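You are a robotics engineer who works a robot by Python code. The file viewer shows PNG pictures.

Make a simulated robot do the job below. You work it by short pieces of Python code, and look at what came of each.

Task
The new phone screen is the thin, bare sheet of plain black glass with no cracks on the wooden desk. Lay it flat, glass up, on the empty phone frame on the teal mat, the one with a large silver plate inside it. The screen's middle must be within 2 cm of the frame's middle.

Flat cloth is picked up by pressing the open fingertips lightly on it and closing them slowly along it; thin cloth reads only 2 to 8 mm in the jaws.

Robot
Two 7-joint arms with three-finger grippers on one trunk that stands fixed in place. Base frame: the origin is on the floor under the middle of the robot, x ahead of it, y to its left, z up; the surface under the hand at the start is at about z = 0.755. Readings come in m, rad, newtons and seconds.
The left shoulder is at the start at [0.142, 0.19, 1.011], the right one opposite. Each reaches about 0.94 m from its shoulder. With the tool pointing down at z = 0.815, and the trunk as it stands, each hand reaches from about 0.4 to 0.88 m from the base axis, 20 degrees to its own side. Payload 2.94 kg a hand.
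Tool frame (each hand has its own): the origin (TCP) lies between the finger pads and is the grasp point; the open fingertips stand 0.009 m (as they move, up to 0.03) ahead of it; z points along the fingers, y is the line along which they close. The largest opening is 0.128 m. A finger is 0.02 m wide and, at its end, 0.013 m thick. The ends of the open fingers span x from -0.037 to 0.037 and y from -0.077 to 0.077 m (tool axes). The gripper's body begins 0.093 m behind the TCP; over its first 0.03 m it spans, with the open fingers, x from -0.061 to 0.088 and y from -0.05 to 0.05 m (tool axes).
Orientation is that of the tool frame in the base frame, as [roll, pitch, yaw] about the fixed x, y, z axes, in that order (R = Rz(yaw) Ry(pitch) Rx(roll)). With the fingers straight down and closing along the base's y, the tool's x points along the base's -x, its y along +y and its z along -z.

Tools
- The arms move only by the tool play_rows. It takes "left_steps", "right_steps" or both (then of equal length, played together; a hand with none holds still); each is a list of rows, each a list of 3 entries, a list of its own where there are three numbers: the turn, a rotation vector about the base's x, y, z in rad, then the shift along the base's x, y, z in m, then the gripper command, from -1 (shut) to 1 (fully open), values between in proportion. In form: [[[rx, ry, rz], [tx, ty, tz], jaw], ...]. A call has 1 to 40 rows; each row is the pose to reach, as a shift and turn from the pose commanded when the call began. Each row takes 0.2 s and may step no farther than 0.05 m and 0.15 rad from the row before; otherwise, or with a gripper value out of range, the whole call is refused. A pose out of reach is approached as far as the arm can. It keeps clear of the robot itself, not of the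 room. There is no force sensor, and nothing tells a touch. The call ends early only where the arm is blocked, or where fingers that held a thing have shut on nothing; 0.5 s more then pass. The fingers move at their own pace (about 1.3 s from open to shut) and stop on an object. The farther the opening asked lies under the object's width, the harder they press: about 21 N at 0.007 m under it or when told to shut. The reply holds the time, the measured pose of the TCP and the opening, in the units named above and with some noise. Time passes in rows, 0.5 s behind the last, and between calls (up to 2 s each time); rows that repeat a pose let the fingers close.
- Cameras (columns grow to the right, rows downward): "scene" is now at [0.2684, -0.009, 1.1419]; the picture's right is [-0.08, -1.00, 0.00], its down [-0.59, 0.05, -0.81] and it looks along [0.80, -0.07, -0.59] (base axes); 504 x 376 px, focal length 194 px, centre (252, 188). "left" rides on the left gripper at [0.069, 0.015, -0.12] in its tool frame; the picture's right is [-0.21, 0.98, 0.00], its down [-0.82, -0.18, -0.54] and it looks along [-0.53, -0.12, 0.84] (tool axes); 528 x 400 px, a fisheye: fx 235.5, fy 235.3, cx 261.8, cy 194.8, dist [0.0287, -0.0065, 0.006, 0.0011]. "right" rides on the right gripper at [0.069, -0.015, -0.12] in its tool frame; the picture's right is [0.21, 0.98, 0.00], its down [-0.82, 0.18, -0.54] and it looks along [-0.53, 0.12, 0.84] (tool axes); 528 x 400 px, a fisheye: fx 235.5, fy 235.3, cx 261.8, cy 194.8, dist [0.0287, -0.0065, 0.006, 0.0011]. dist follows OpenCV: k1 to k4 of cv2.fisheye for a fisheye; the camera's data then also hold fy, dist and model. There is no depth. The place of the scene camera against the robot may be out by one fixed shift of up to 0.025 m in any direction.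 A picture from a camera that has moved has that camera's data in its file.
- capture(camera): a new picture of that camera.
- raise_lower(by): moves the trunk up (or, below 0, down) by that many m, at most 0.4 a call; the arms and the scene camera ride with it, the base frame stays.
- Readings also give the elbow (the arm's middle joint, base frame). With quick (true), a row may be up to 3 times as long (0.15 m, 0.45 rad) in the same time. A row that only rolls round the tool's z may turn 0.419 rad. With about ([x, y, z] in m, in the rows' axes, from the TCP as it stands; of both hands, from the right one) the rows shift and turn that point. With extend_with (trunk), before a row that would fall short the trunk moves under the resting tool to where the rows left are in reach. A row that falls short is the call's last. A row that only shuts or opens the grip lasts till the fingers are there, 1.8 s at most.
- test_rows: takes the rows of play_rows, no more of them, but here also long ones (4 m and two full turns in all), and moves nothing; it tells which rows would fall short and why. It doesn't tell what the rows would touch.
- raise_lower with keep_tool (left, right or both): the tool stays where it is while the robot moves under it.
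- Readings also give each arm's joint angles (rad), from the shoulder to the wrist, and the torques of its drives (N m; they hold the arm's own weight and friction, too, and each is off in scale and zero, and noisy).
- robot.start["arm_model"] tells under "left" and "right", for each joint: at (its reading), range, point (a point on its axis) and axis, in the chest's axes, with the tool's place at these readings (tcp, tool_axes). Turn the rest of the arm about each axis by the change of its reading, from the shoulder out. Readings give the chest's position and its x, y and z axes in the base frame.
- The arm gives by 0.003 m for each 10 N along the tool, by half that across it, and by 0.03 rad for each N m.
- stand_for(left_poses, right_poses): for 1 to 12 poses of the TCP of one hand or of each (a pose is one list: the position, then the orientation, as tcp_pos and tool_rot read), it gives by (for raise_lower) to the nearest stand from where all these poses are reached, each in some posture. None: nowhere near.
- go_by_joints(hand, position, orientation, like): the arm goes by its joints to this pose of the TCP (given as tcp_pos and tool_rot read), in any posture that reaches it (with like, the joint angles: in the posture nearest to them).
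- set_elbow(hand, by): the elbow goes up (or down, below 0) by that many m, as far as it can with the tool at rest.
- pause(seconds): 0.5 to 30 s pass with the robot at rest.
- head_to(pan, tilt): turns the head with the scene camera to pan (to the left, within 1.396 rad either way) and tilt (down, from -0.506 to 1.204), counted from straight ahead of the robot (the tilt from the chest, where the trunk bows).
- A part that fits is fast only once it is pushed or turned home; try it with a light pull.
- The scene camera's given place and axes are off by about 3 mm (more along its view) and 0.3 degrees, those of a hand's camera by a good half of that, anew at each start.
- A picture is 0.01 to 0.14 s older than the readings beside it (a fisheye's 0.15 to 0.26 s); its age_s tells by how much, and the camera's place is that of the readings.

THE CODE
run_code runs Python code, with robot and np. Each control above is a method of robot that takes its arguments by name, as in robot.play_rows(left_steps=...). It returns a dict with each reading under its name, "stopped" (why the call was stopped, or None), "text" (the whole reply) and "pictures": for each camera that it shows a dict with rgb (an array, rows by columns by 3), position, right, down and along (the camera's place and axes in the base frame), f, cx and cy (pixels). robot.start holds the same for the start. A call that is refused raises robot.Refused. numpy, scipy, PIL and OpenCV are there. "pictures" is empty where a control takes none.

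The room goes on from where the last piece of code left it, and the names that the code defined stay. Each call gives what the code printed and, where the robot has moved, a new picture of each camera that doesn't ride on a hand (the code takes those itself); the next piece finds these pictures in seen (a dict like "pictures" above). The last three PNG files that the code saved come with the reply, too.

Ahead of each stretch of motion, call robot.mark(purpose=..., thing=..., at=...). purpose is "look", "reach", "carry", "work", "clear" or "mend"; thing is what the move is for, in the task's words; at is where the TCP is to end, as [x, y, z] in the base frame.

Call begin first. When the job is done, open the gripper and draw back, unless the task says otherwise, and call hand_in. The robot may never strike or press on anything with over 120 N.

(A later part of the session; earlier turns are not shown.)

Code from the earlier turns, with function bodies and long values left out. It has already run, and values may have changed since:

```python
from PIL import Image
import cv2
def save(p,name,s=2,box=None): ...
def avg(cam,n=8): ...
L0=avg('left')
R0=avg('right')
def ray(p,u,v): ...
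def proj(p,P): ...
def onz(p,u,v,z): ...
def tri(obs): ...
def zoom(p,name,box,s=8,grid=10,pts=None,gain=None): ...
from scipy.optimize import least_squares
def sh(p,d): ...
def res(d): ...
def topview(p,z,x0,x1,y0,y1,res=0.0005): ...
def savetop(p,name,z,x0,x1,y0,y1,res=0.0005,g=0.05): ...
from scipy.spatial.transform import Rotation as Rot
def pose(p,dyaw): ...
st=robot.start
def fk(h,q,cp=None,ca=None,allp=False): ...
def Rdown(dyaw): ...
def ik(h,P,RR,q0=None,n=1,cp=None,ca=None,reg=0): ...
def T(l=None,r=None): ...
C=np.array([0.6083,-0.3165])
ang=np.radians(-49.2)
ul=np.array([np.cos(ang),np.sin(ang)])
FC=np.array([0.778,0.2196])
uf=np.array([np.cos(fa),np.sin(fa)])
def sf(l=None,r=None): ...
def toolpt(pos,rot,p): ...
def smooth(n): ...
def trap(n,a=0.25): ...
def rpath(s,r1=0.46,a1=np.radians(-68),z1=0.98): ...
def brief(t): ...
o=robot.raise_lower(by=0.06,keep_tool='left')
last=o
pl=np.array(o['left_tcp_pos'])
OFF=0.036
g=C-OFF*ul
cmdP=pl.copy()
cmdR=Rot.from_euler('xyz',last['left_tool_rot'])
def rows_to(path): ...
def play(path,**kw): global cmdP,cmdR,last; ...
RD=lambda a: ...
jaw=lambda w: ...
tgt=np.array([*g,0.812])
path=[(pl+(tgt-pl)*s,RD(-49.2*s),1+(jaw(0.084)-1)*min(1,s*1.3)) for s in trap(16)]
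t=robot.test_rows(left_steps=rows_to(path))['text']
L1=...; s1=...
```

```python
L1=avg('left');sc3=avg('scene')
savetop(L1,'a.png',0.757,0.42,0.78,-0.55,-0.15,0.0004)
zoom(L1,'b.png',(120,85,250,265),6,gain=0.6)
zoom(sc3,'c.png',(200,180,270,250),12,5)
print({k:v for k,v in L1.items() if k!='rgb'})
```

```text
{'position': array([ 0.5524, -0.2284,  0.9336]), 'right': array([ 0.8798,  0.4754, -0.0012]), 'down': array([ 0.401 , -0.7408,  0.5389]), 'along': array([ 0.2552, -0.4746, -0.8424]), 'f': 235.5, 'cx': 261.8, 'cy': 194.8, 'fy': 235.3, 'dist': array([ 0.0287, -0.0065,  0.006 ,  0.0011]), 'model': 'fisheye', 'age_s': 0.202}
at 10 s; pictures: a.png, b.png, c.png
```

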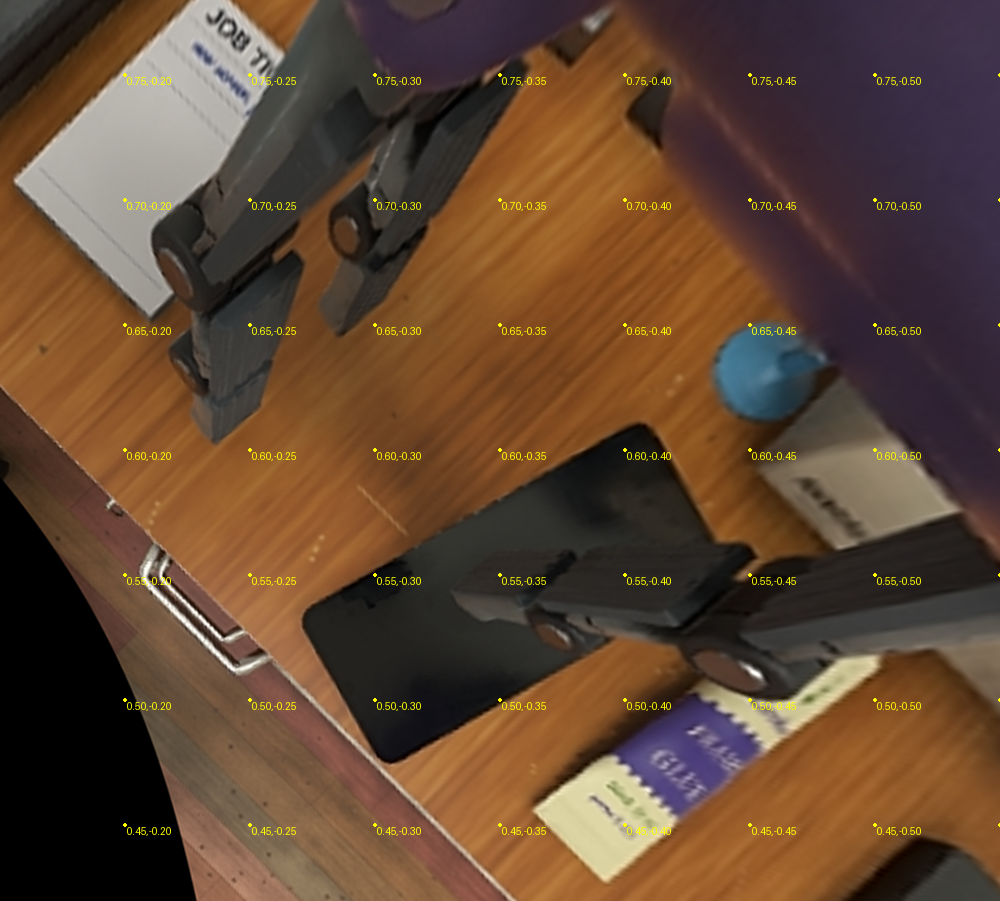

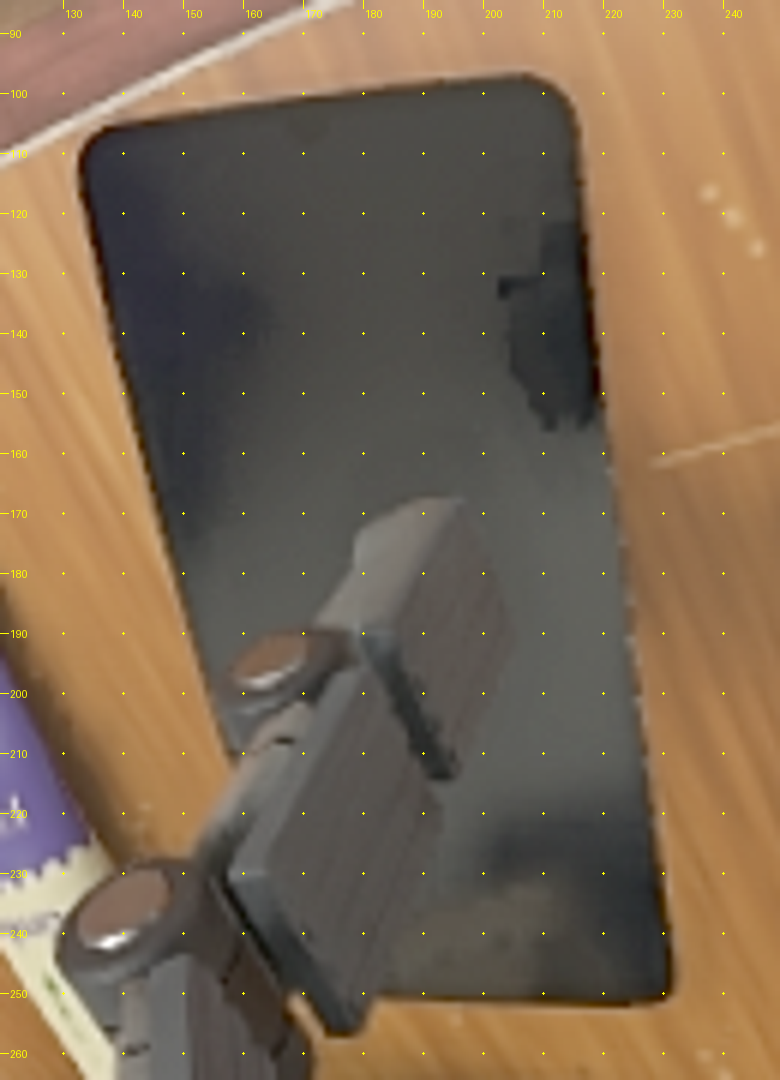

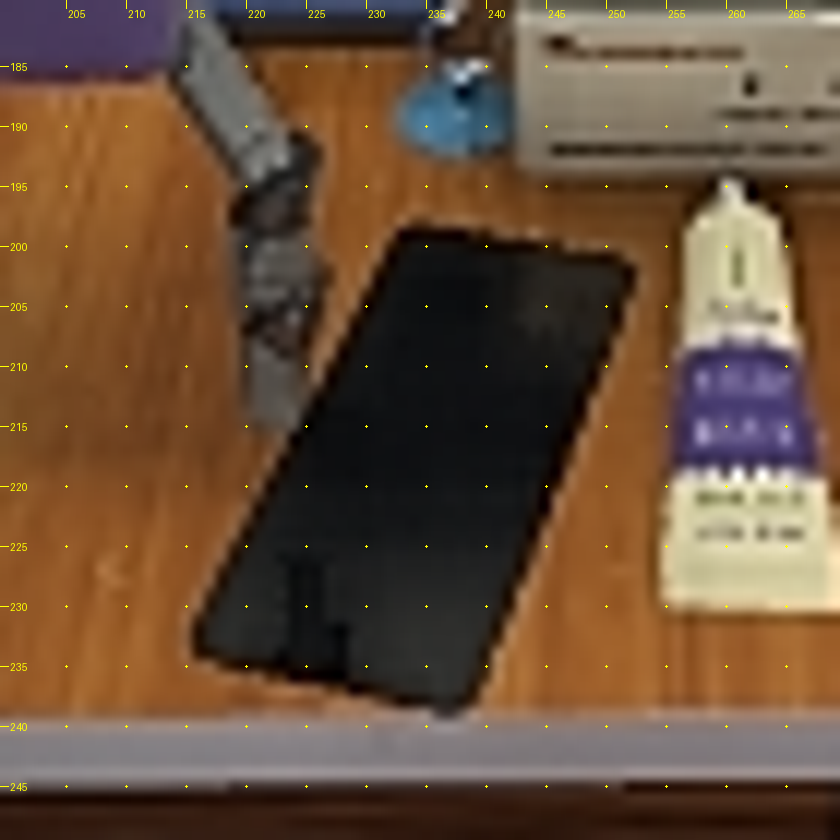

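```python
from scipy.ndimage import map_coordinates
def fitrect(p,z,c,a,Ln=0.158,W=0.0705,skip=None,chan=lambda r:r[...,0].astype(float)-0.6*r[...,2]):
    img=chan(p['rgb'])
    for it in range(3):
        u=np.array([np.cos(a),np.sin(a)]);w=np.array([-u[1],u[0]]);E=[]
        for k,(n,t,hn,ht) in enumerate([(u,w,Ln/2,W/2),(-u,w,Ln/2,W/2),(w,u,W/2,Ln/2),(-w,u,W/2,Ln/2)]):
            for s in np.arange(-ht+0.009,ht-0.009,0.002):
                ds=np.linspace(-0.004,0.004,41)
                P=[np.r_[c+n*(hn+d)+t*s,z] for d in ds];uv=np.array([proj(p,q) for q in P])
                v=map_coordinates(img,[uv[:,1],uv[:,0]],order=1)
                lo,hi=v[:8].mean(),v[-8:].mean()
                if hi-lo<50: continue
                m=(lo+hi)/2;i=np.argmax(v>m)
                if i==0: continue
                d=ds[i-1]+(m-v[i-1])/(v[i]-v[i-1])*(ds[1]-ds[0]);E.append((k,c+n*(hn+d)+t*s))
        def f(x):
            u=np.array([np.cos(x[2]),np.sin(x[2])]);w=np.array([-u[1],u[0]])
            return [(q-x[:2])@[u,-u,w,-w][k]-[x[3],x[3],x[4],x[4]][k]/2 for k,q in E]
        s=least_squares(f,[*c,a,Ln,W],loss='soft_l1',f_scale=0.0003);c=s.x[:2];a,Ln,W=s.x[2:]
    return c,np.degrees(a),Ln,W,np.std(s.fun),np.bincount([k for k,_ in E])
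print(fitrect(L1,0.757,np.array([0.543,-0.356]),np.radians(-60.5)))
print(fitrect(R0,0.757,C,ang));print(fitrect(L0,0.756,C,ang))
# desk height by photo-consistency
def ncc(a,b):
    f=lambda x: cv2.GaussianBlur(x[...,0].astype(np.float32),(0,0),3)-cv2.GaussianBlur(x[...,0].astype(np.float32),(0,0),14)
    a=f(a);b=f(b);return float((a*b).sum()/np.sqrt((a*a).sum()*(b*b).sum()))
for box in [(0.575,0.62,-0.33,-0.26),(0.62,0.69,-0.40,-0.33)]:
    print([(round(z,4),round(ncc(topview(L1,z,*box),topview(L0,z,*box)),2),round(ncc(topview(L1,z,*box),topview(R0,z,*box)),2)) for z in np.arange(0.749,0.7621,0.001)])
c2,a2=fitrect(L1,0.757,np.array([0.543,-0.356]),np.radians(-60.5))[:2]
u2=np.array([np.cos(np.radians(a2)),np.sin(np.radians(a2))])
for off in [0.03,0.035,0.04,0.043,0.046,0.05]:
    g=c2-off*u2;f=FC-off*uf
    path=[([*g,0.805],RD(a2),0.3),([*g,0.778],RD(a2),0.3),([*g,0.80],RD(a2),0.3),([0.58,-0.1,0.83],RD(-50),0.3),([*f,0.80],RD(-44.3),0.3),([*f,0.688],RD(-44.3),0.3)]
    print(off,g.round(4),robot.test_rows(left_steps=rows_to(path))['text'],'|',robot.test_rows(left_steps=rows_to(path[1:2]))['text'])
```

```text
(array([ 0.54293063, -0.35571241]), np.float64(-60.44118141601837), np.float64(0.1611434450605565), np.float64(0.07183822523542385), np.float64(0.0001608189389078496), array([25, 27, 68, 52]))
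(array([ 0.60859968, -0.31616782]), np.float64(-49.59220870940263), np.float64(0.15887398223180701), np.float64(0.07003196168357118), np.float64(9.882782713966807e-05), array([27, 27, 71, 71]))
(array([-0.05699699,  0.43644289]), np.float64(-49.19327903617771), np.float64(-1.8494745250907685), np.float64(0.07180175591346276), np.float64(0.0001309488756621847), array([ 0, 27]))
[(np.float64(0.749), -0.22, -0.11), (np.float64(0.75), -0.22, -0.12), (np.float64(0.751), -0.22, -0.12), (np.float64(0.752), -0.21, -0.13), (np.float64(0.753), -0.19, -0.14), (np.float64(0.754), -0.17, -0.15), (np.float64(0.755), -0.14, -0.16), (np.float64(0.756), -0.13, -0.17), (np.float64(0.757), -0.11, -0.17), (np.float64(0.758), -0.1, -0.18), (np.float64(0.759), -0.09, -0.18), (np.float64(0.76), -0.09, -0.19), (np.float64(0.761), -0.08, -0.19), (np.float64(0.762), -0.07, -0.19)]
[(np.float64(0.749), 0.18, 0.14), (np.float64(0.75), 0.18, 0.14), (np.float64(0.751), 0.17, 0.15), (np.float64(0.752), 0.17, 0.16), (np.float64(0.753), 0.15, 0.16), (np.float64(0.754), 0.13, 0.17), (np.float64(0.755), 0.1, 0.17), (np.float64(0.756), 0.08, 0.17), (np.float64(0.757), 0.08, 0.18), (np.float64(0.758), 0.08, 0.18), (np.float64(0.759), 0.08, 0.17), (np.float64(0.76), 0.09, 0.17), (np.float64(0.761), 0.09, 0.16), (np.float64(0.762), 0.1, 0.16)]
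0.03 [ 0.5281 -0.3296] left hand would fall short: row 1, 2, 3 (row 1: the arm would meet the robot's body; short by 0.01 m and 0.035 rad; another posture of the arm reaches the last pose; with extend_with the robot looks for a place from which the rows are in reach) | left hand would fall short: row 1 (row 1: the arm would meet the robot's body; short by 0.007 m and 0.017 rad; the last pose is in reach with the trunk moved by 0.05 m; with extend_with the robot looks for a place from which the rows are in reach)
0.035 [ 0.5257 -0.3253] every row is in reach | every row is in reach
0.04 [ 0.5232 -0.3209] every row is in reach | every row is in reach
0.043 [ 0.5217 -0.3183] every row is in reach | every row is in reach
0.046 [ 0.5202 -0.3157] every row is in reach | every row is in reach
0.05 [ 0.5183 -0.3122] every row is in reach | every row is in reach
at 10 s; pictures: scene
```

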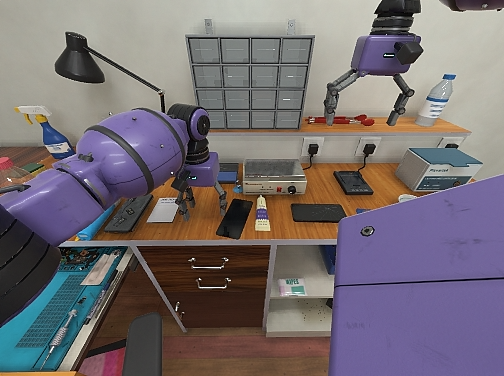

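```python
Rt0=Rot.from_euler('xyz',st['left_tool_rot']).as_matrix()
CT=dict(L0);CT['position']=Rt0.T@(L0['position']-np.array(st['left_tcp_pos']))
for k in ['right','down','along']: CT[k]=Rt0.T@L0[k]
print({k:CT[k] for k in ['position','right','down','along']})
def tcp_from(p):
    Rt=np.array([p['right'],p['down'],p['along']]).T@np.array([CT['right'],CT['down'],CT['along']])
    return p['position']-Rt@CT['position'],Rot.from_matrix(Rt)
a,b=tcp_from(L1);print(a,(b*cmdR.inv()).as_rotvec())
for z in (0.02,0.023,0.026):
  print(z,[proj(CT,np.array((x,y*0.0849/2,z))).round(1).tolist() for x,y in [(0.037,1),(0.017,1),(-0.017,1),(-0.037,1),(0.01,-1),(-0.01,-1)]])
zoom(L1,'a.png',(380,35,470,85),10,5)
zoom(R0,'b.png',(235,105,325,185),10,5)
zoom(L0,'c.png',(60,175,130,235),12,5)
print(tri([(L1,400.8,58.5),(L0,104.2,212.8),(R0,292.4,163.2)]),tri([(L1,400.8,58.5),(L0,104.2,212.8)]))
```

```text
{'position': array([ 0.06819034,  0.01538907, -0.11887739]), 'right': array([-2.13520952e-01,  9.76926671e-01, -3.65458106e-04]), 'down': array([-0.8212485 , -0.17963463, -0.54157266]), 'along': array([-0.52912841, -0.11538771,  0.84069808])}
[ 0.58485899 -0.2898848   0.81449431] [ 0.00205643  0.00288459 -0.00155687]
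0.02 [[317.7, 102.7], [321.7, 133.8], [326.3, 180.2], [328.1, 203.4], [196.2, 169.5], [205.8, 193.9]]
0.023 [[316.6, 101.8], [320.6, 132.3], [325.4, 178.1], [327.2, 201.1], [197.3, 167.5], [206.6, 191.7]]
0.026 [[315.6, 100.9], [319.6, 130.9], [324.4, 176.1], [326.3, 198.8], [198.3, 165.6], [207.4, 189.5]]
(array([ 0.6425589 , -0.1666822 ,  0.75478295]), [array([0.3, 0.9]), array([-0. , -0.2]), array([ 0.3, -0.1])]) (array([ 0.64227166, -0.16631341,  0.75501994]), [array([0.5, 0.3]), array([-0. , -0.2])])
at 10 s; pictures: a.png, b.png, c.png
```

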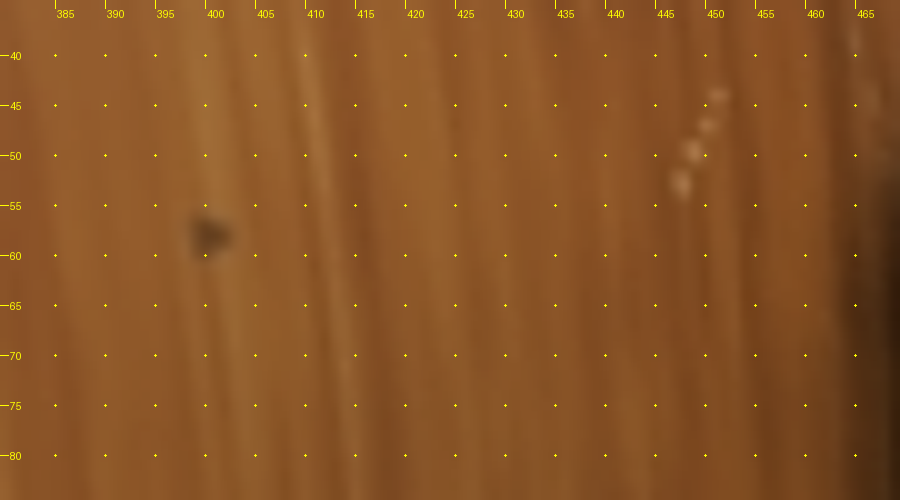

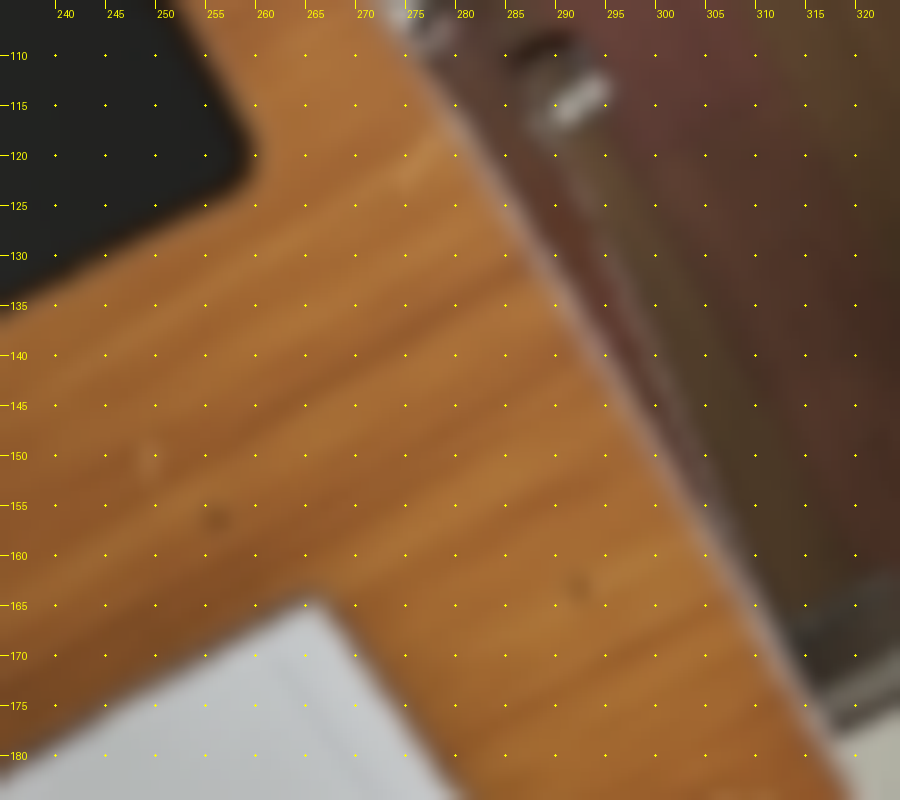

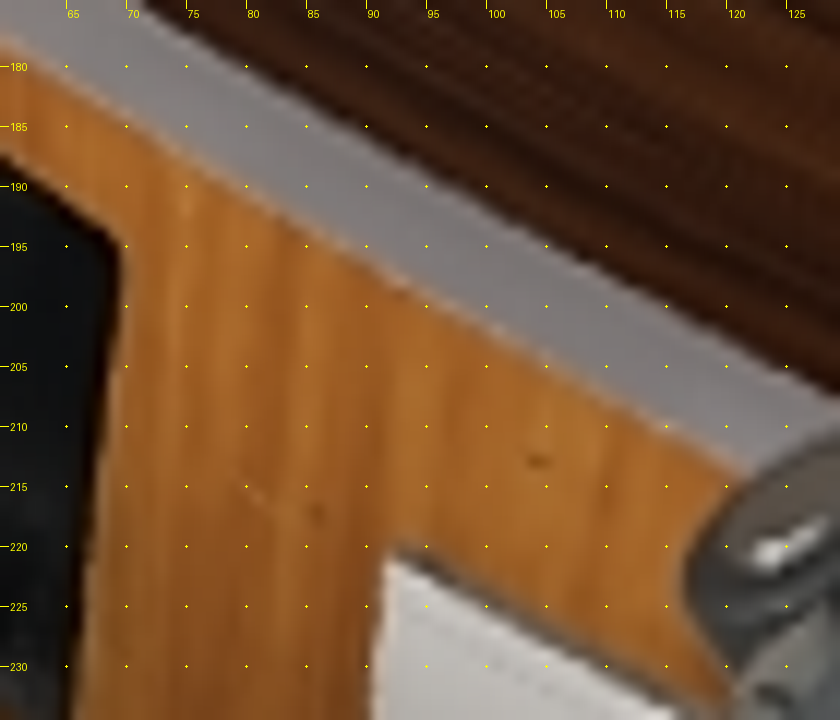

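```python
c2,a2=fitrect(L1,0.758,np.array([0.543,-0.356]),np.radians(-60.5))[:2];print(c2,a2)
u2=np.array([np.cos(np.radians(a2)),np.sin(np.radians(a2))])
OFF=0.039;g=c2-OFF*u2
p0=cmdP.copy()
ss=[0.08,0.3,0.58,0.83,0.96,1,1,1];zs=[0.812,0.811,0.808,0.804,0.798,0.792,0.787,0.785]
path=[([*(p0[:2]+(g-p0[:2])*s),z],RD(-49.2+(a2+49.2)*s),jaw(0.084)) for s,z in zip(ss,zs)]
t=robot.test_rows(left_steps=rows_to(path))['text'];print(t)
if t.startswith('every'):
    robot.mark(purpose='reach',thing='new phone screen',at=[float(g[0]),float(g[1]),0.781])
    play(path);s2=last
```

```text
[ 0.54297978 -0.35499605] -60.449585102758995
every row is in reach
t 12.1 cmd [ 0.5237 -0.3211  0.785 ] meas [0.5234, -0.3204, 0.7858] roterr [ 0.004  -0.003   0.0044] gap 0.0849 
  q [2.084, -0.01, -1.162, 0.974, 1.283, -1.635, 0.346] tq [22.85, 3.68, 7.83, 2.4, -0.11, -0.01, 0.14]
at 12 s; pictures: scene
```

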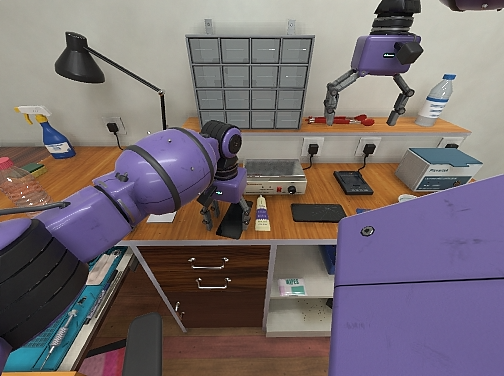

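```python
L2=avg('left');save(L2,'a.png',2.5)
a,b=tcp_from(L2);print(a,(b*cmdR.inv()).as_rotvec())
for z in (0.757,0.758,0.759):
    print(z,fitrect(L1,z,c2,np.radians(a2))[:5]);print(z,fitrect(L2,z,c2,np.radians(a2)))
zoom(L2,'b.png',(160,70,370,270),5,gain=0.6)
sc4=avg('scene');zoom(sc4,'c.png',(190,180,270,250),12,5)
```

```text
[ 0.52442608 -0.32075621  0.78657866] [ 0.00407514 -0.00205784  0.00359305]
0.757 (array([ 0.54292983, -0.35571089]), np.float64(-60.441182603934166), np.float64(0.16114002788553816), np.float64(0.07183815306643261), np.float64(0.00016064820567348855))
0.757 (array([ 0.46679554, -0.42219067]), np.float64(-106.18408136444592), np.float64(0.12121407628790601), np.float64(0.07403647009722733), np.float64(0.0008003902798826951), array([2, 0, 0, 3]))
0.758 (array([ 0.54297939, -0.35499526]), np.float64(-60.44954969668717), np.float64(0.16023459641898202), np.float64(0.07143761873844176), np.float64(0.00016748122586644857))
0.758 (array([ 0.63698624, -0.29834889]), np.float64(-59.76094119031166), np.float64(0.15799554135889596), np.float64(0.06979484544204481), np.float64(0.0), array([0, 0, 1]))
0.759 (array([ 0.54303966, -0.35427156]), np.float64(-60.44744872829759), np.float64(0.15932502613138722), np.float64(0.07103444404994325), np.float64(0.0001753787662709468))
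0.759 (array([ 0.39843718, -0.43683624]), np.float64(-67.50179320068264), np.float64(0.1565056289837339), np.float64(-0.14750869973452865), np.float64(0.0004517270115906488), array([0, 0, 0, 8]))
at 12 s; pictures: a.png, b.png, c.png
```

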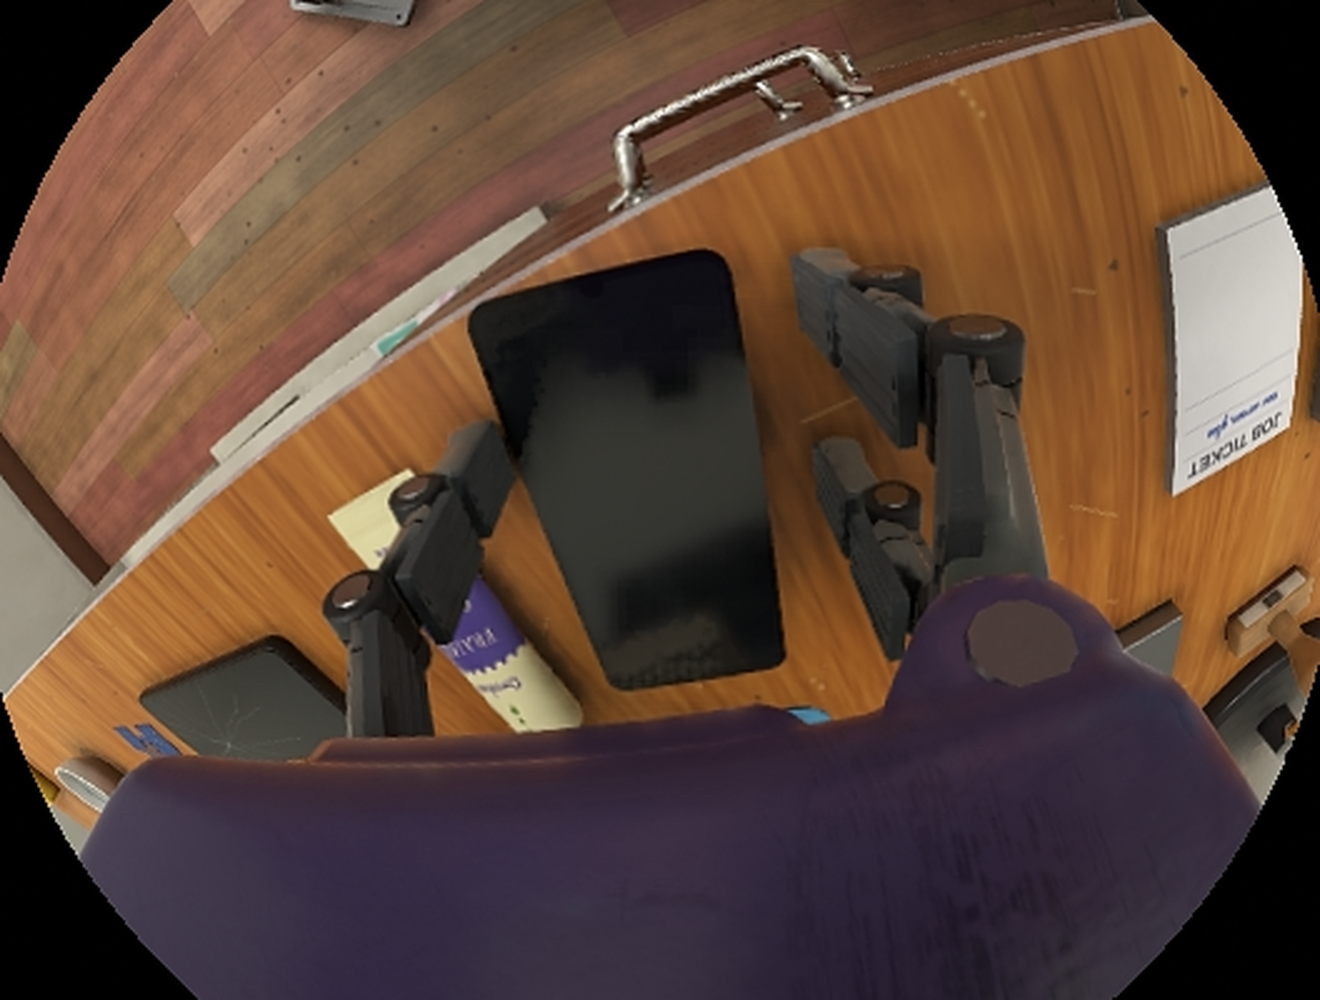

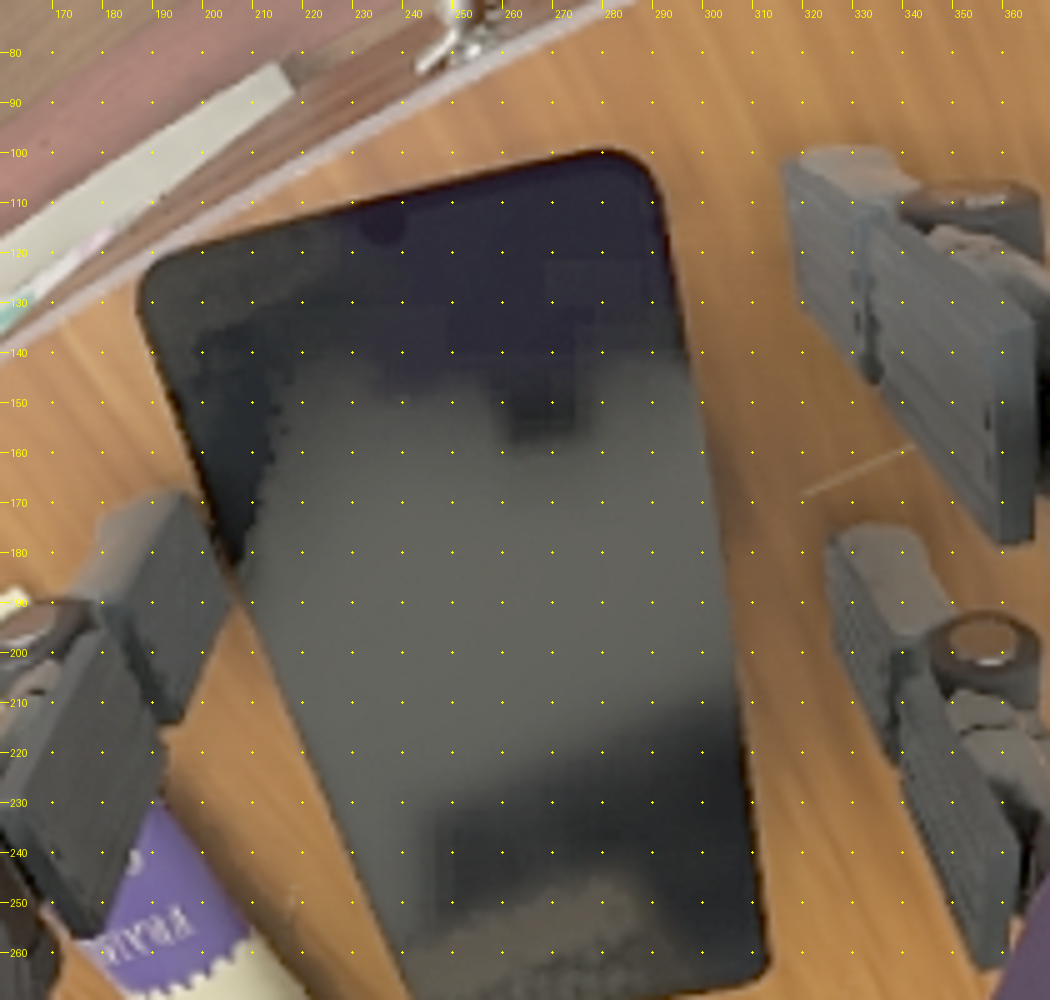

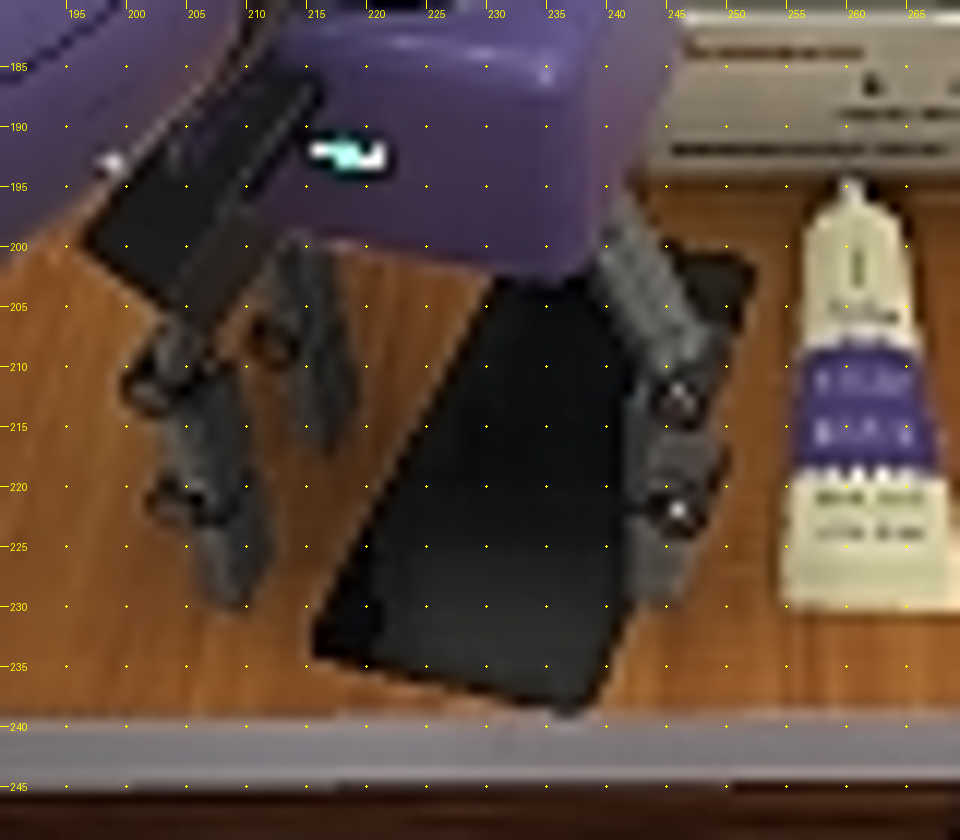

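```python
w2=np.array([-u2[1],u2[0]])
for z in (0.756,0.757,0.758,0.759,0.760):
    print(z,fitrect(L2,z,c2-0.005*w2,np.radians(a2)))
savetop(L2,'a.png',0.755,0.42,0.78,-0.55,-0.15,0.0004)
A=topview(L1,0.755,0.42,0.78,-0.55,-0.15,0.0004);B=topview(L2,0.755,0.42,0.78,-0.55,-0.15,0.0004)
Image.fromarray(((A.astype(int)+B)//2).astype(np.uint8)).save('b.png')
print(onz(L1,400.4,58.1,0.755),onz(L2,473.2,36,0.755),onz(L0,104.2,212.9,0.755),onz(R0,292.4,163.2,0.755))
print(onz(L1,228,162,0.755),onz(L2,320,168.5,0.755))
for i in range(4):
    p=robot.capture(camera='left')['pictures']['left'];print(p['position'],p['along'],p['age_s'])
```

```text
0.756 (array([ 0.53687843, -0.35839033]), np.float64(-60.11790397429679), np.float64(0.16022448384123408), np.float64(0.07125304475082354), np.float64(0.00010181691173064079), array([27, 27, 43, 60]))
0.757 (array([ 0.53665509, -0.35769659]), np.float64(-60.118604547269825), np.float64(0.15915683170781486), np.float64(0.07077926452710634), np.float64(0.00010105079115990486), array([27, 27, 42, 59]))
0.758 (array([ 0.5364351, -0.3570003]), np.float64(-60.11388459558272), np.float64(0.1580890839972236), np.float64(0.07030163000581066), np.float64(0.0001016424182720053), array([27, 27, 43, 59]))
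0.759 (array([ 0.53621598, -0.35631772]), np.float64(-60.11729237115201), np.float64(0.15703412460596802), np.float64(0.06982348838923957), np.float64(9.931861933369086e-05), array([26, 26, 41, 58]))
0.76 (array([ 0.67437864, -0.59639219]), np.float64(-60.11144622753917), np.float64(0.7113760965094456), np.float64(0.06932805647847039), np.float64(0.0001639718444653759), array([ 0, 26, 44, 60]))
[ 0.64130697 -0.16636608  0.755     ] [ 0.64097578 -0.16588936  0.755     ] [ 0.64301229 -0.16671928  0.755     ] [ 0.64278605 -0.16717409  0.755     ]
[ 0.5661652  -0.31380907  0.755     ] [ 0.56656427 -0.31204683  0.755     ]
[ 0.5037 -0.2544  0.9057] [ 0.1642 -0.5132 -0.8425] 0.216
[ 0.5037 -0.2544  0.9057] [ 0.1642 -0.5132 -0.8425] 0.216
[ 0.5037 -0.2544  0.9057] [ 0.1642 -0.5132 -0.8425] 0.216
[ 0.5037 -0.2544  0.9057] [ 0.1642 -0.5132 -0.8425] 0.216
at 12 s; pictures: a.png, b.png
```

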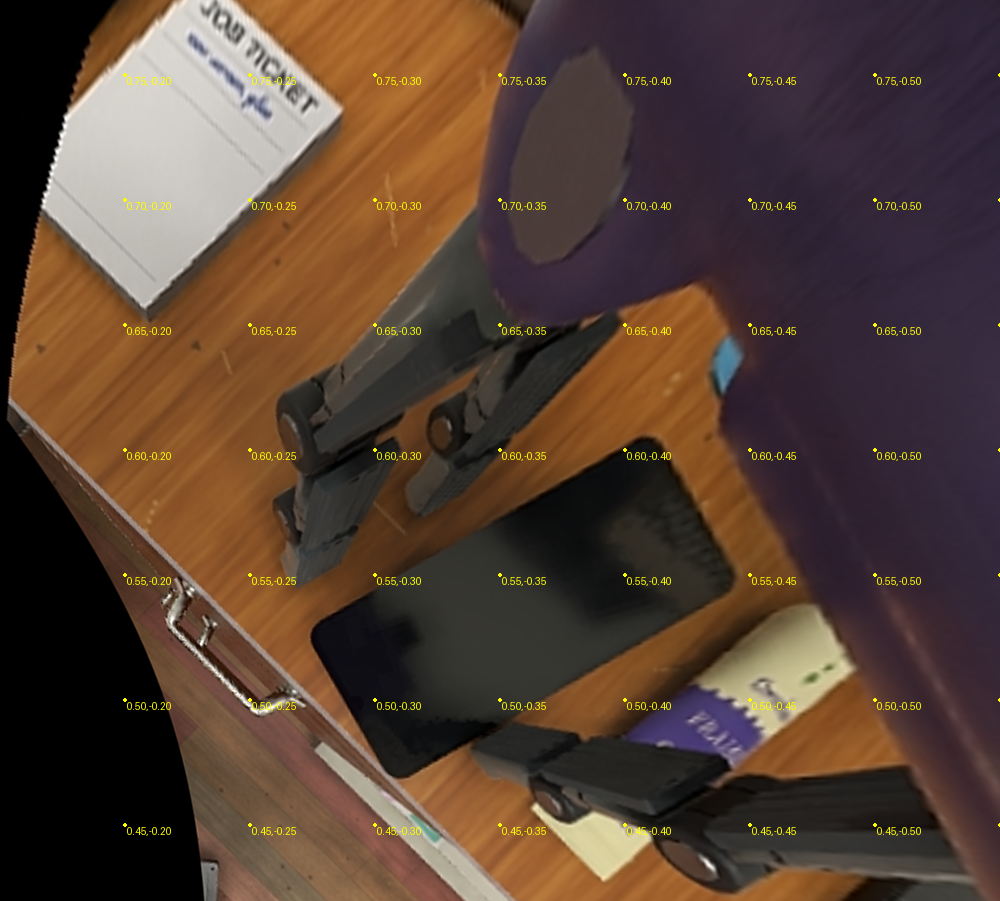

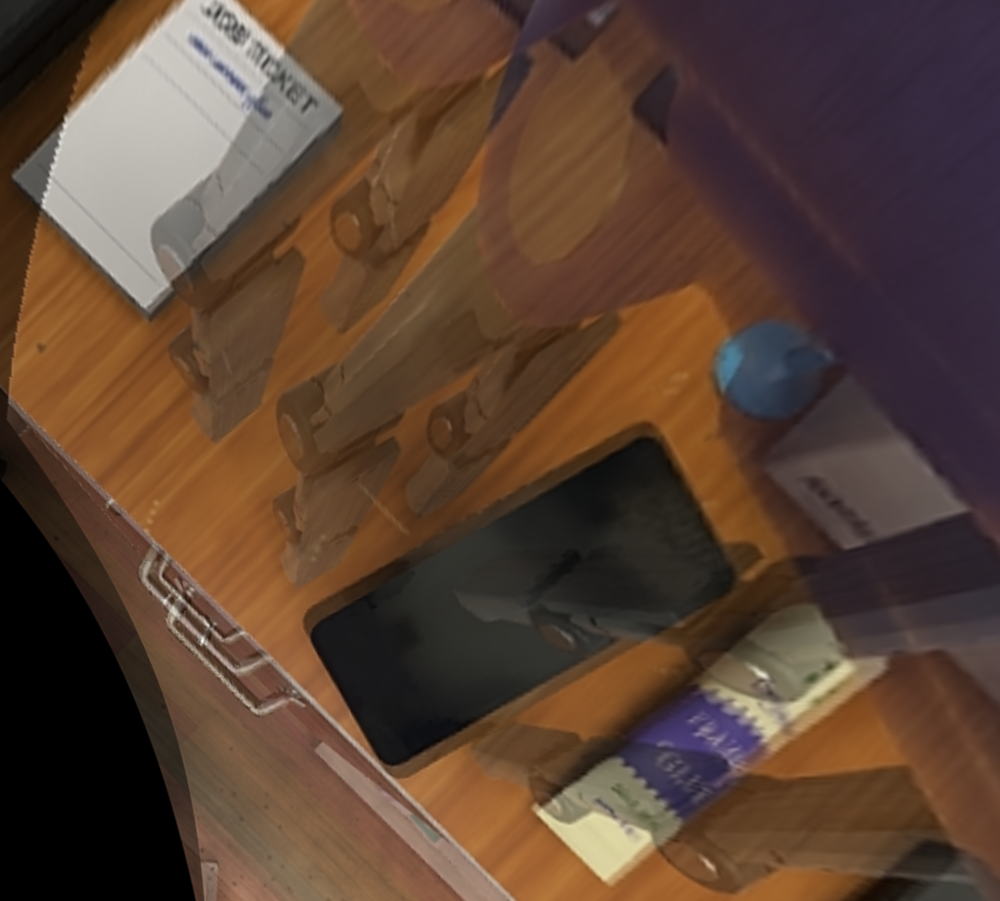

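```python
c3=np.array([0.5365,-0.3573]);a3=-60.12;u3=np.array([np.cos(np.radians(a3)),np.sin(np.radians(a3))]);w3=np.array([-u3[1],u3[0]])
g=c3-0.039*u3-np.array([0.0003,0.0004])
p0=cmdP.copy();ya=a3-0.15
path=[([*(p0[:2]+(g-p0[:2])*s),z],RD(ya),jaw(0.084)) for s,z in [(0.6,0.7845),(1,0.7825),(1,0.7805),(1,0.780)]]
path+=[([*g,0.780],RD(ya),jaw(w)) for w in (0.078,0.072,0.066,0.066)]
t=robot.test_rows(left_steps=rows_to(path))['text'];print(t)
if t.startswith('every'):
    robot.mark(purpose='reach',thing='new phone screen',at=[float(g[0]),float(g[1]),0.780])
    play(path);s3=last
    L3=avg('left');a,b=tcp_from(L3);print(a,(b*cmdR.inv()).as_rotvec())
    print(fitrect(L3,0.757,c3,np.radians(a3)))
    zoom(L3,'b.png',(160,70,370,290),5,gain=0.6)
```

```text
every row is in reach
t 14.6 cmd [ 0.5168 -0.3239  0.78  ] meas [0.5163, -0.3221, 0.7851] roterr [-0.0025  0.0004 -0.0007] gap 0.0661 
  q [2.079, -0.014, -1.161, 0.991, 1.279, -1.635, 0.363] tq [18.92, 2.68, 5.32, 1.63, -0.13, 0.08, 0.15]
[ 0.51514011 -0.32336648  0.78465604] [-2.00896474e-03 -6.27769047e-05 -3.29692201e-03]
(array([ 0.53405919, -0.35791046]), np.float64(-60.23164971497575), np.float64(0.1590931063529894), np.float64(0.0706007519457087), np.float64(9.556413874839095e-05), array([27, 27, 24, 56]))
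at 15 s; pictures: scene, b.png
```

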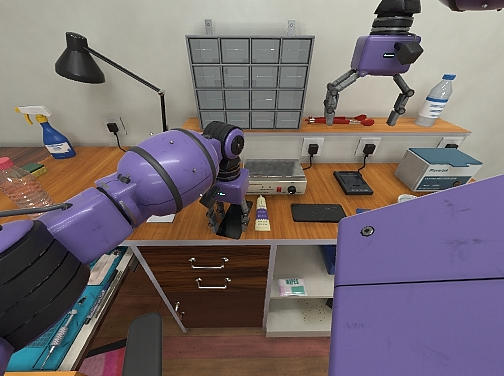

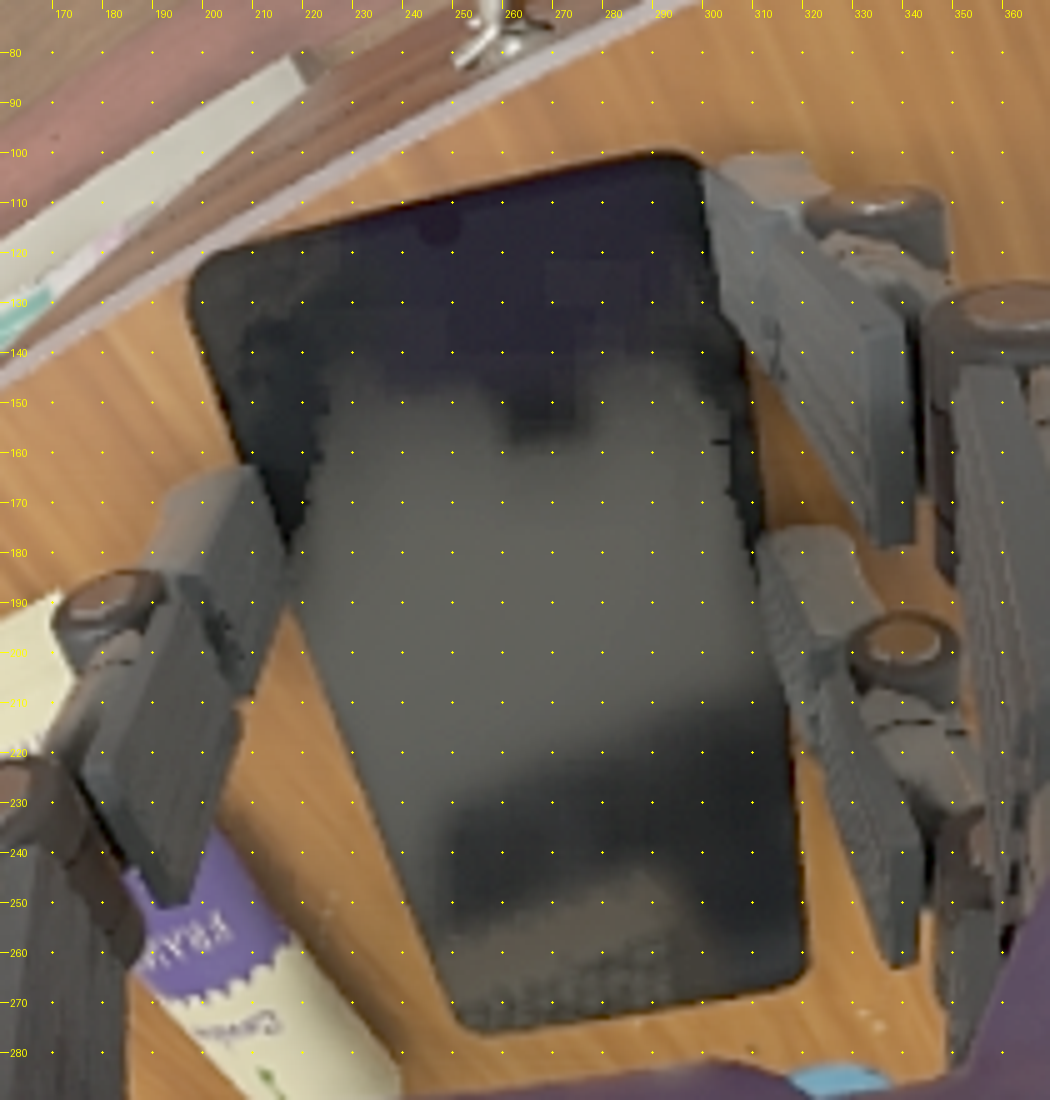

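```python
L3=avg('left',16);a,b=tcp_from(L3);print(a,(b*cmdR.inv()).as_rotvec())
for z in (0.756,0.757,0.758): print(fitrect(L3,z,np.array([0.534,-0.358]),np.radians(a3)))
zoom(L3,'a.png',(270,85,350,225),8,gain=0.5)
zoom(L3,'b.png',(180,140,250,215),14,gain=0.5)
for z in (0.026,0.028,0.03):
  print(z,[proj(CT,np.array((x,y*0.0661/2,z))).round(1).tolist() for x,y in [(0.037,1),(0.017,1),(-0.017,1),(-0.037,1),(0.01,-1),(-0.01,-1)]])
R3=avg('right');save(R3,'c.png',2)
```

```text
[ 0.51514011 -0.32336648  0.78465604] [-2.00896474e-03 -6.27769047e-05 -3.29692201e-03]
(array([ 0.53432947, -0.35859682]), np.float64(-60.23995438461274), np.float64(0.1601670137844112), np.float64(0.07108479831959565), np.float64(9.890668523766144e-05), array([27, 27, 25, 58]))
(array([ 0.53405573, -0.3579068 ]), np.float64(-60.23166335695199), np.float64(0.15908707234295186), np.float64(0.07060058585824647), np.float64(9.459974387350123e-05), array([27, 27, 24, 56]))
(array([ 0.53378587, -0.35721283]), np.float64(-60.22883454976315), np.float64(0.15800441571247287), np.float64(0.07011939618721467), np.float64(9.362390746378648e-05), array([27, 27, 25, 56]))
0.026 [[300.8, 103.4], [305.5, 133.4], [311.6, 178.4], [314.2, 201.1], [210.8, 162.8], [219.4, 187.1]]
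0.028 [[300.3, 102.8], [305.0, 132.4], [311.1, 177.0], [313.7, 199.6], [211.3, 161.5], [219.8, 185.7]]
0.03 [[299.8, 102.2], [304.5, 131.5], [310.6, 175.7], [313.3, 198.2], [211.9, 160.4], [220.2, 184.4]]
at 15 s; pictures: a.png, b.png, c.png
```

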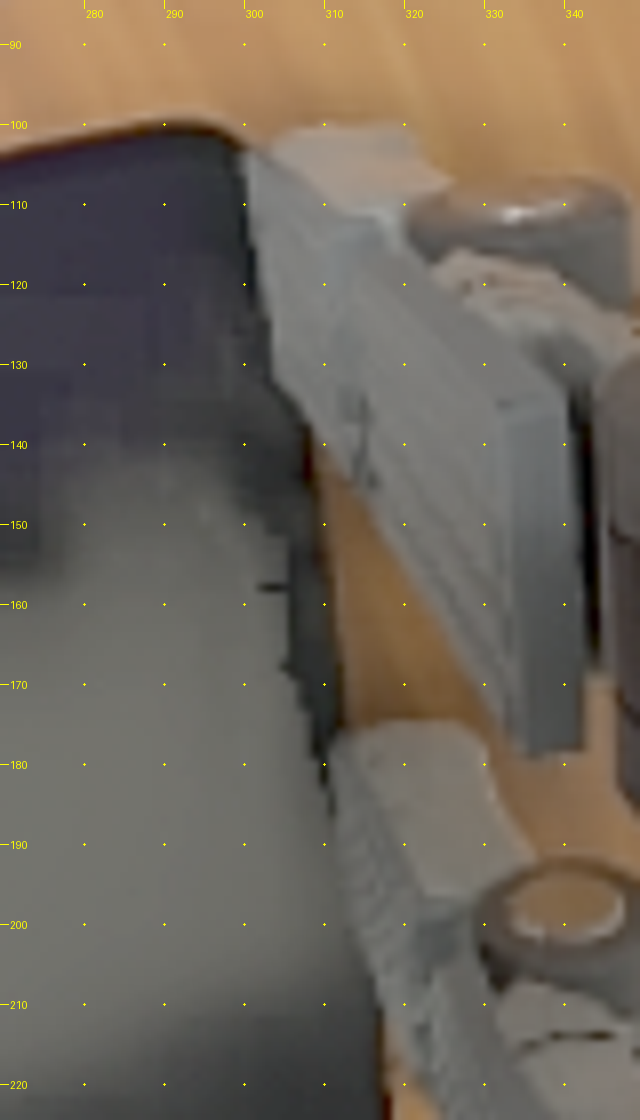

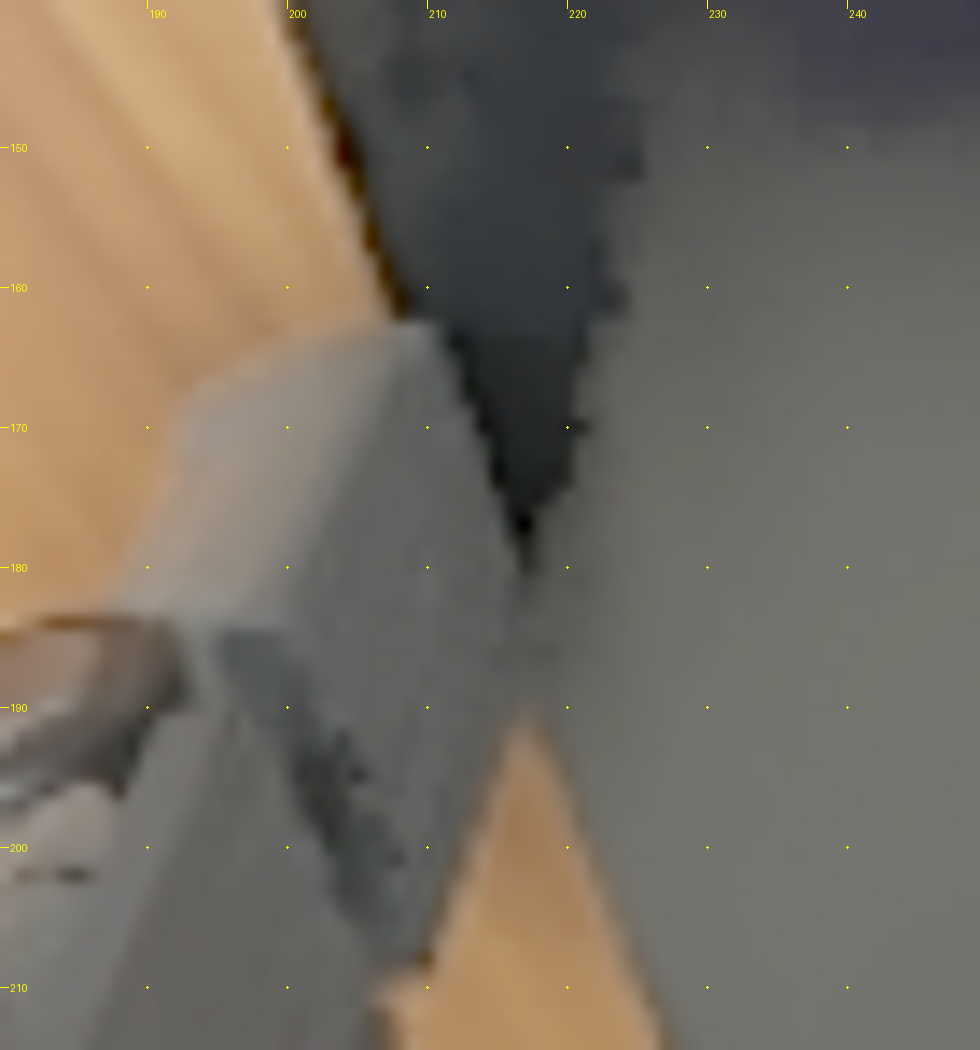

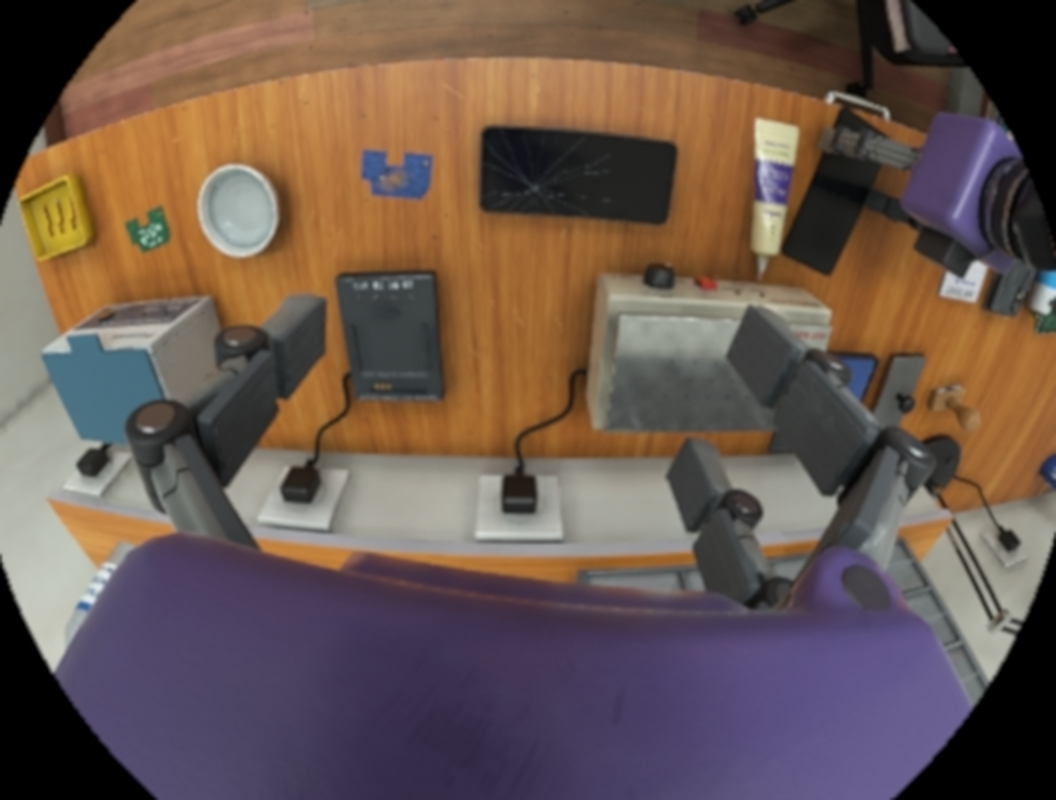

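```python
def side(p,x,y0,y1,z0=-0.02,z1=0.04,res=0.0001):
    ys=np.arange(y0,y1-1e-9,res)[:350];zs=np.arange(z0,z1,res);Z,Y=np.meshgrid(zs,ys,indexing='ij')
    d=np.stack([np.full_like(Y,x),Y,Z],-1)-CT['position']
    xx,y,zz=d@CT['right'],d@CT['down'],d@CT['along']
    r=np.hypot(xx,y); t=np.arctan2(r,zz); k=CT['dist'];td=t*(1+k[0]*t**2+k[1]*t**4+k[2]*t**6+k[3]*t**8)
    u=CT['cx']+CT['f']*td*xx/r;v=CT['cy']+CT['fy']*td*y/r
    im=cv2.remap((255*(p['rgb']/255.)**0.55).astype(np.uint8),u.astype(np.float32),v.astype(np.float32),cv2.INTER_CUBIC)
    for z in np.arange(-0.02,0.04,0.005): im[int(round((z-z0)/res)),::6]=(255,255,0)
    return im
r1=np.hstack([side(p,-0.017,gp/2-0.01,gp/2+0.025) for p,gp in [(L0,0.1282),(L2,0.0849),(L3,0.0661)]])
r2=np.hstack([side(p,0.01,-gp/2-0.025,-gp/2+0.01) for p,gp in [(L0,0.1282),(L2,0.0849),(L3,0.0661)]])
Image.fromarray(np.vstack([r1,r2])).save('a.png')
```

```text
at 15 s; pictures: a.png
```

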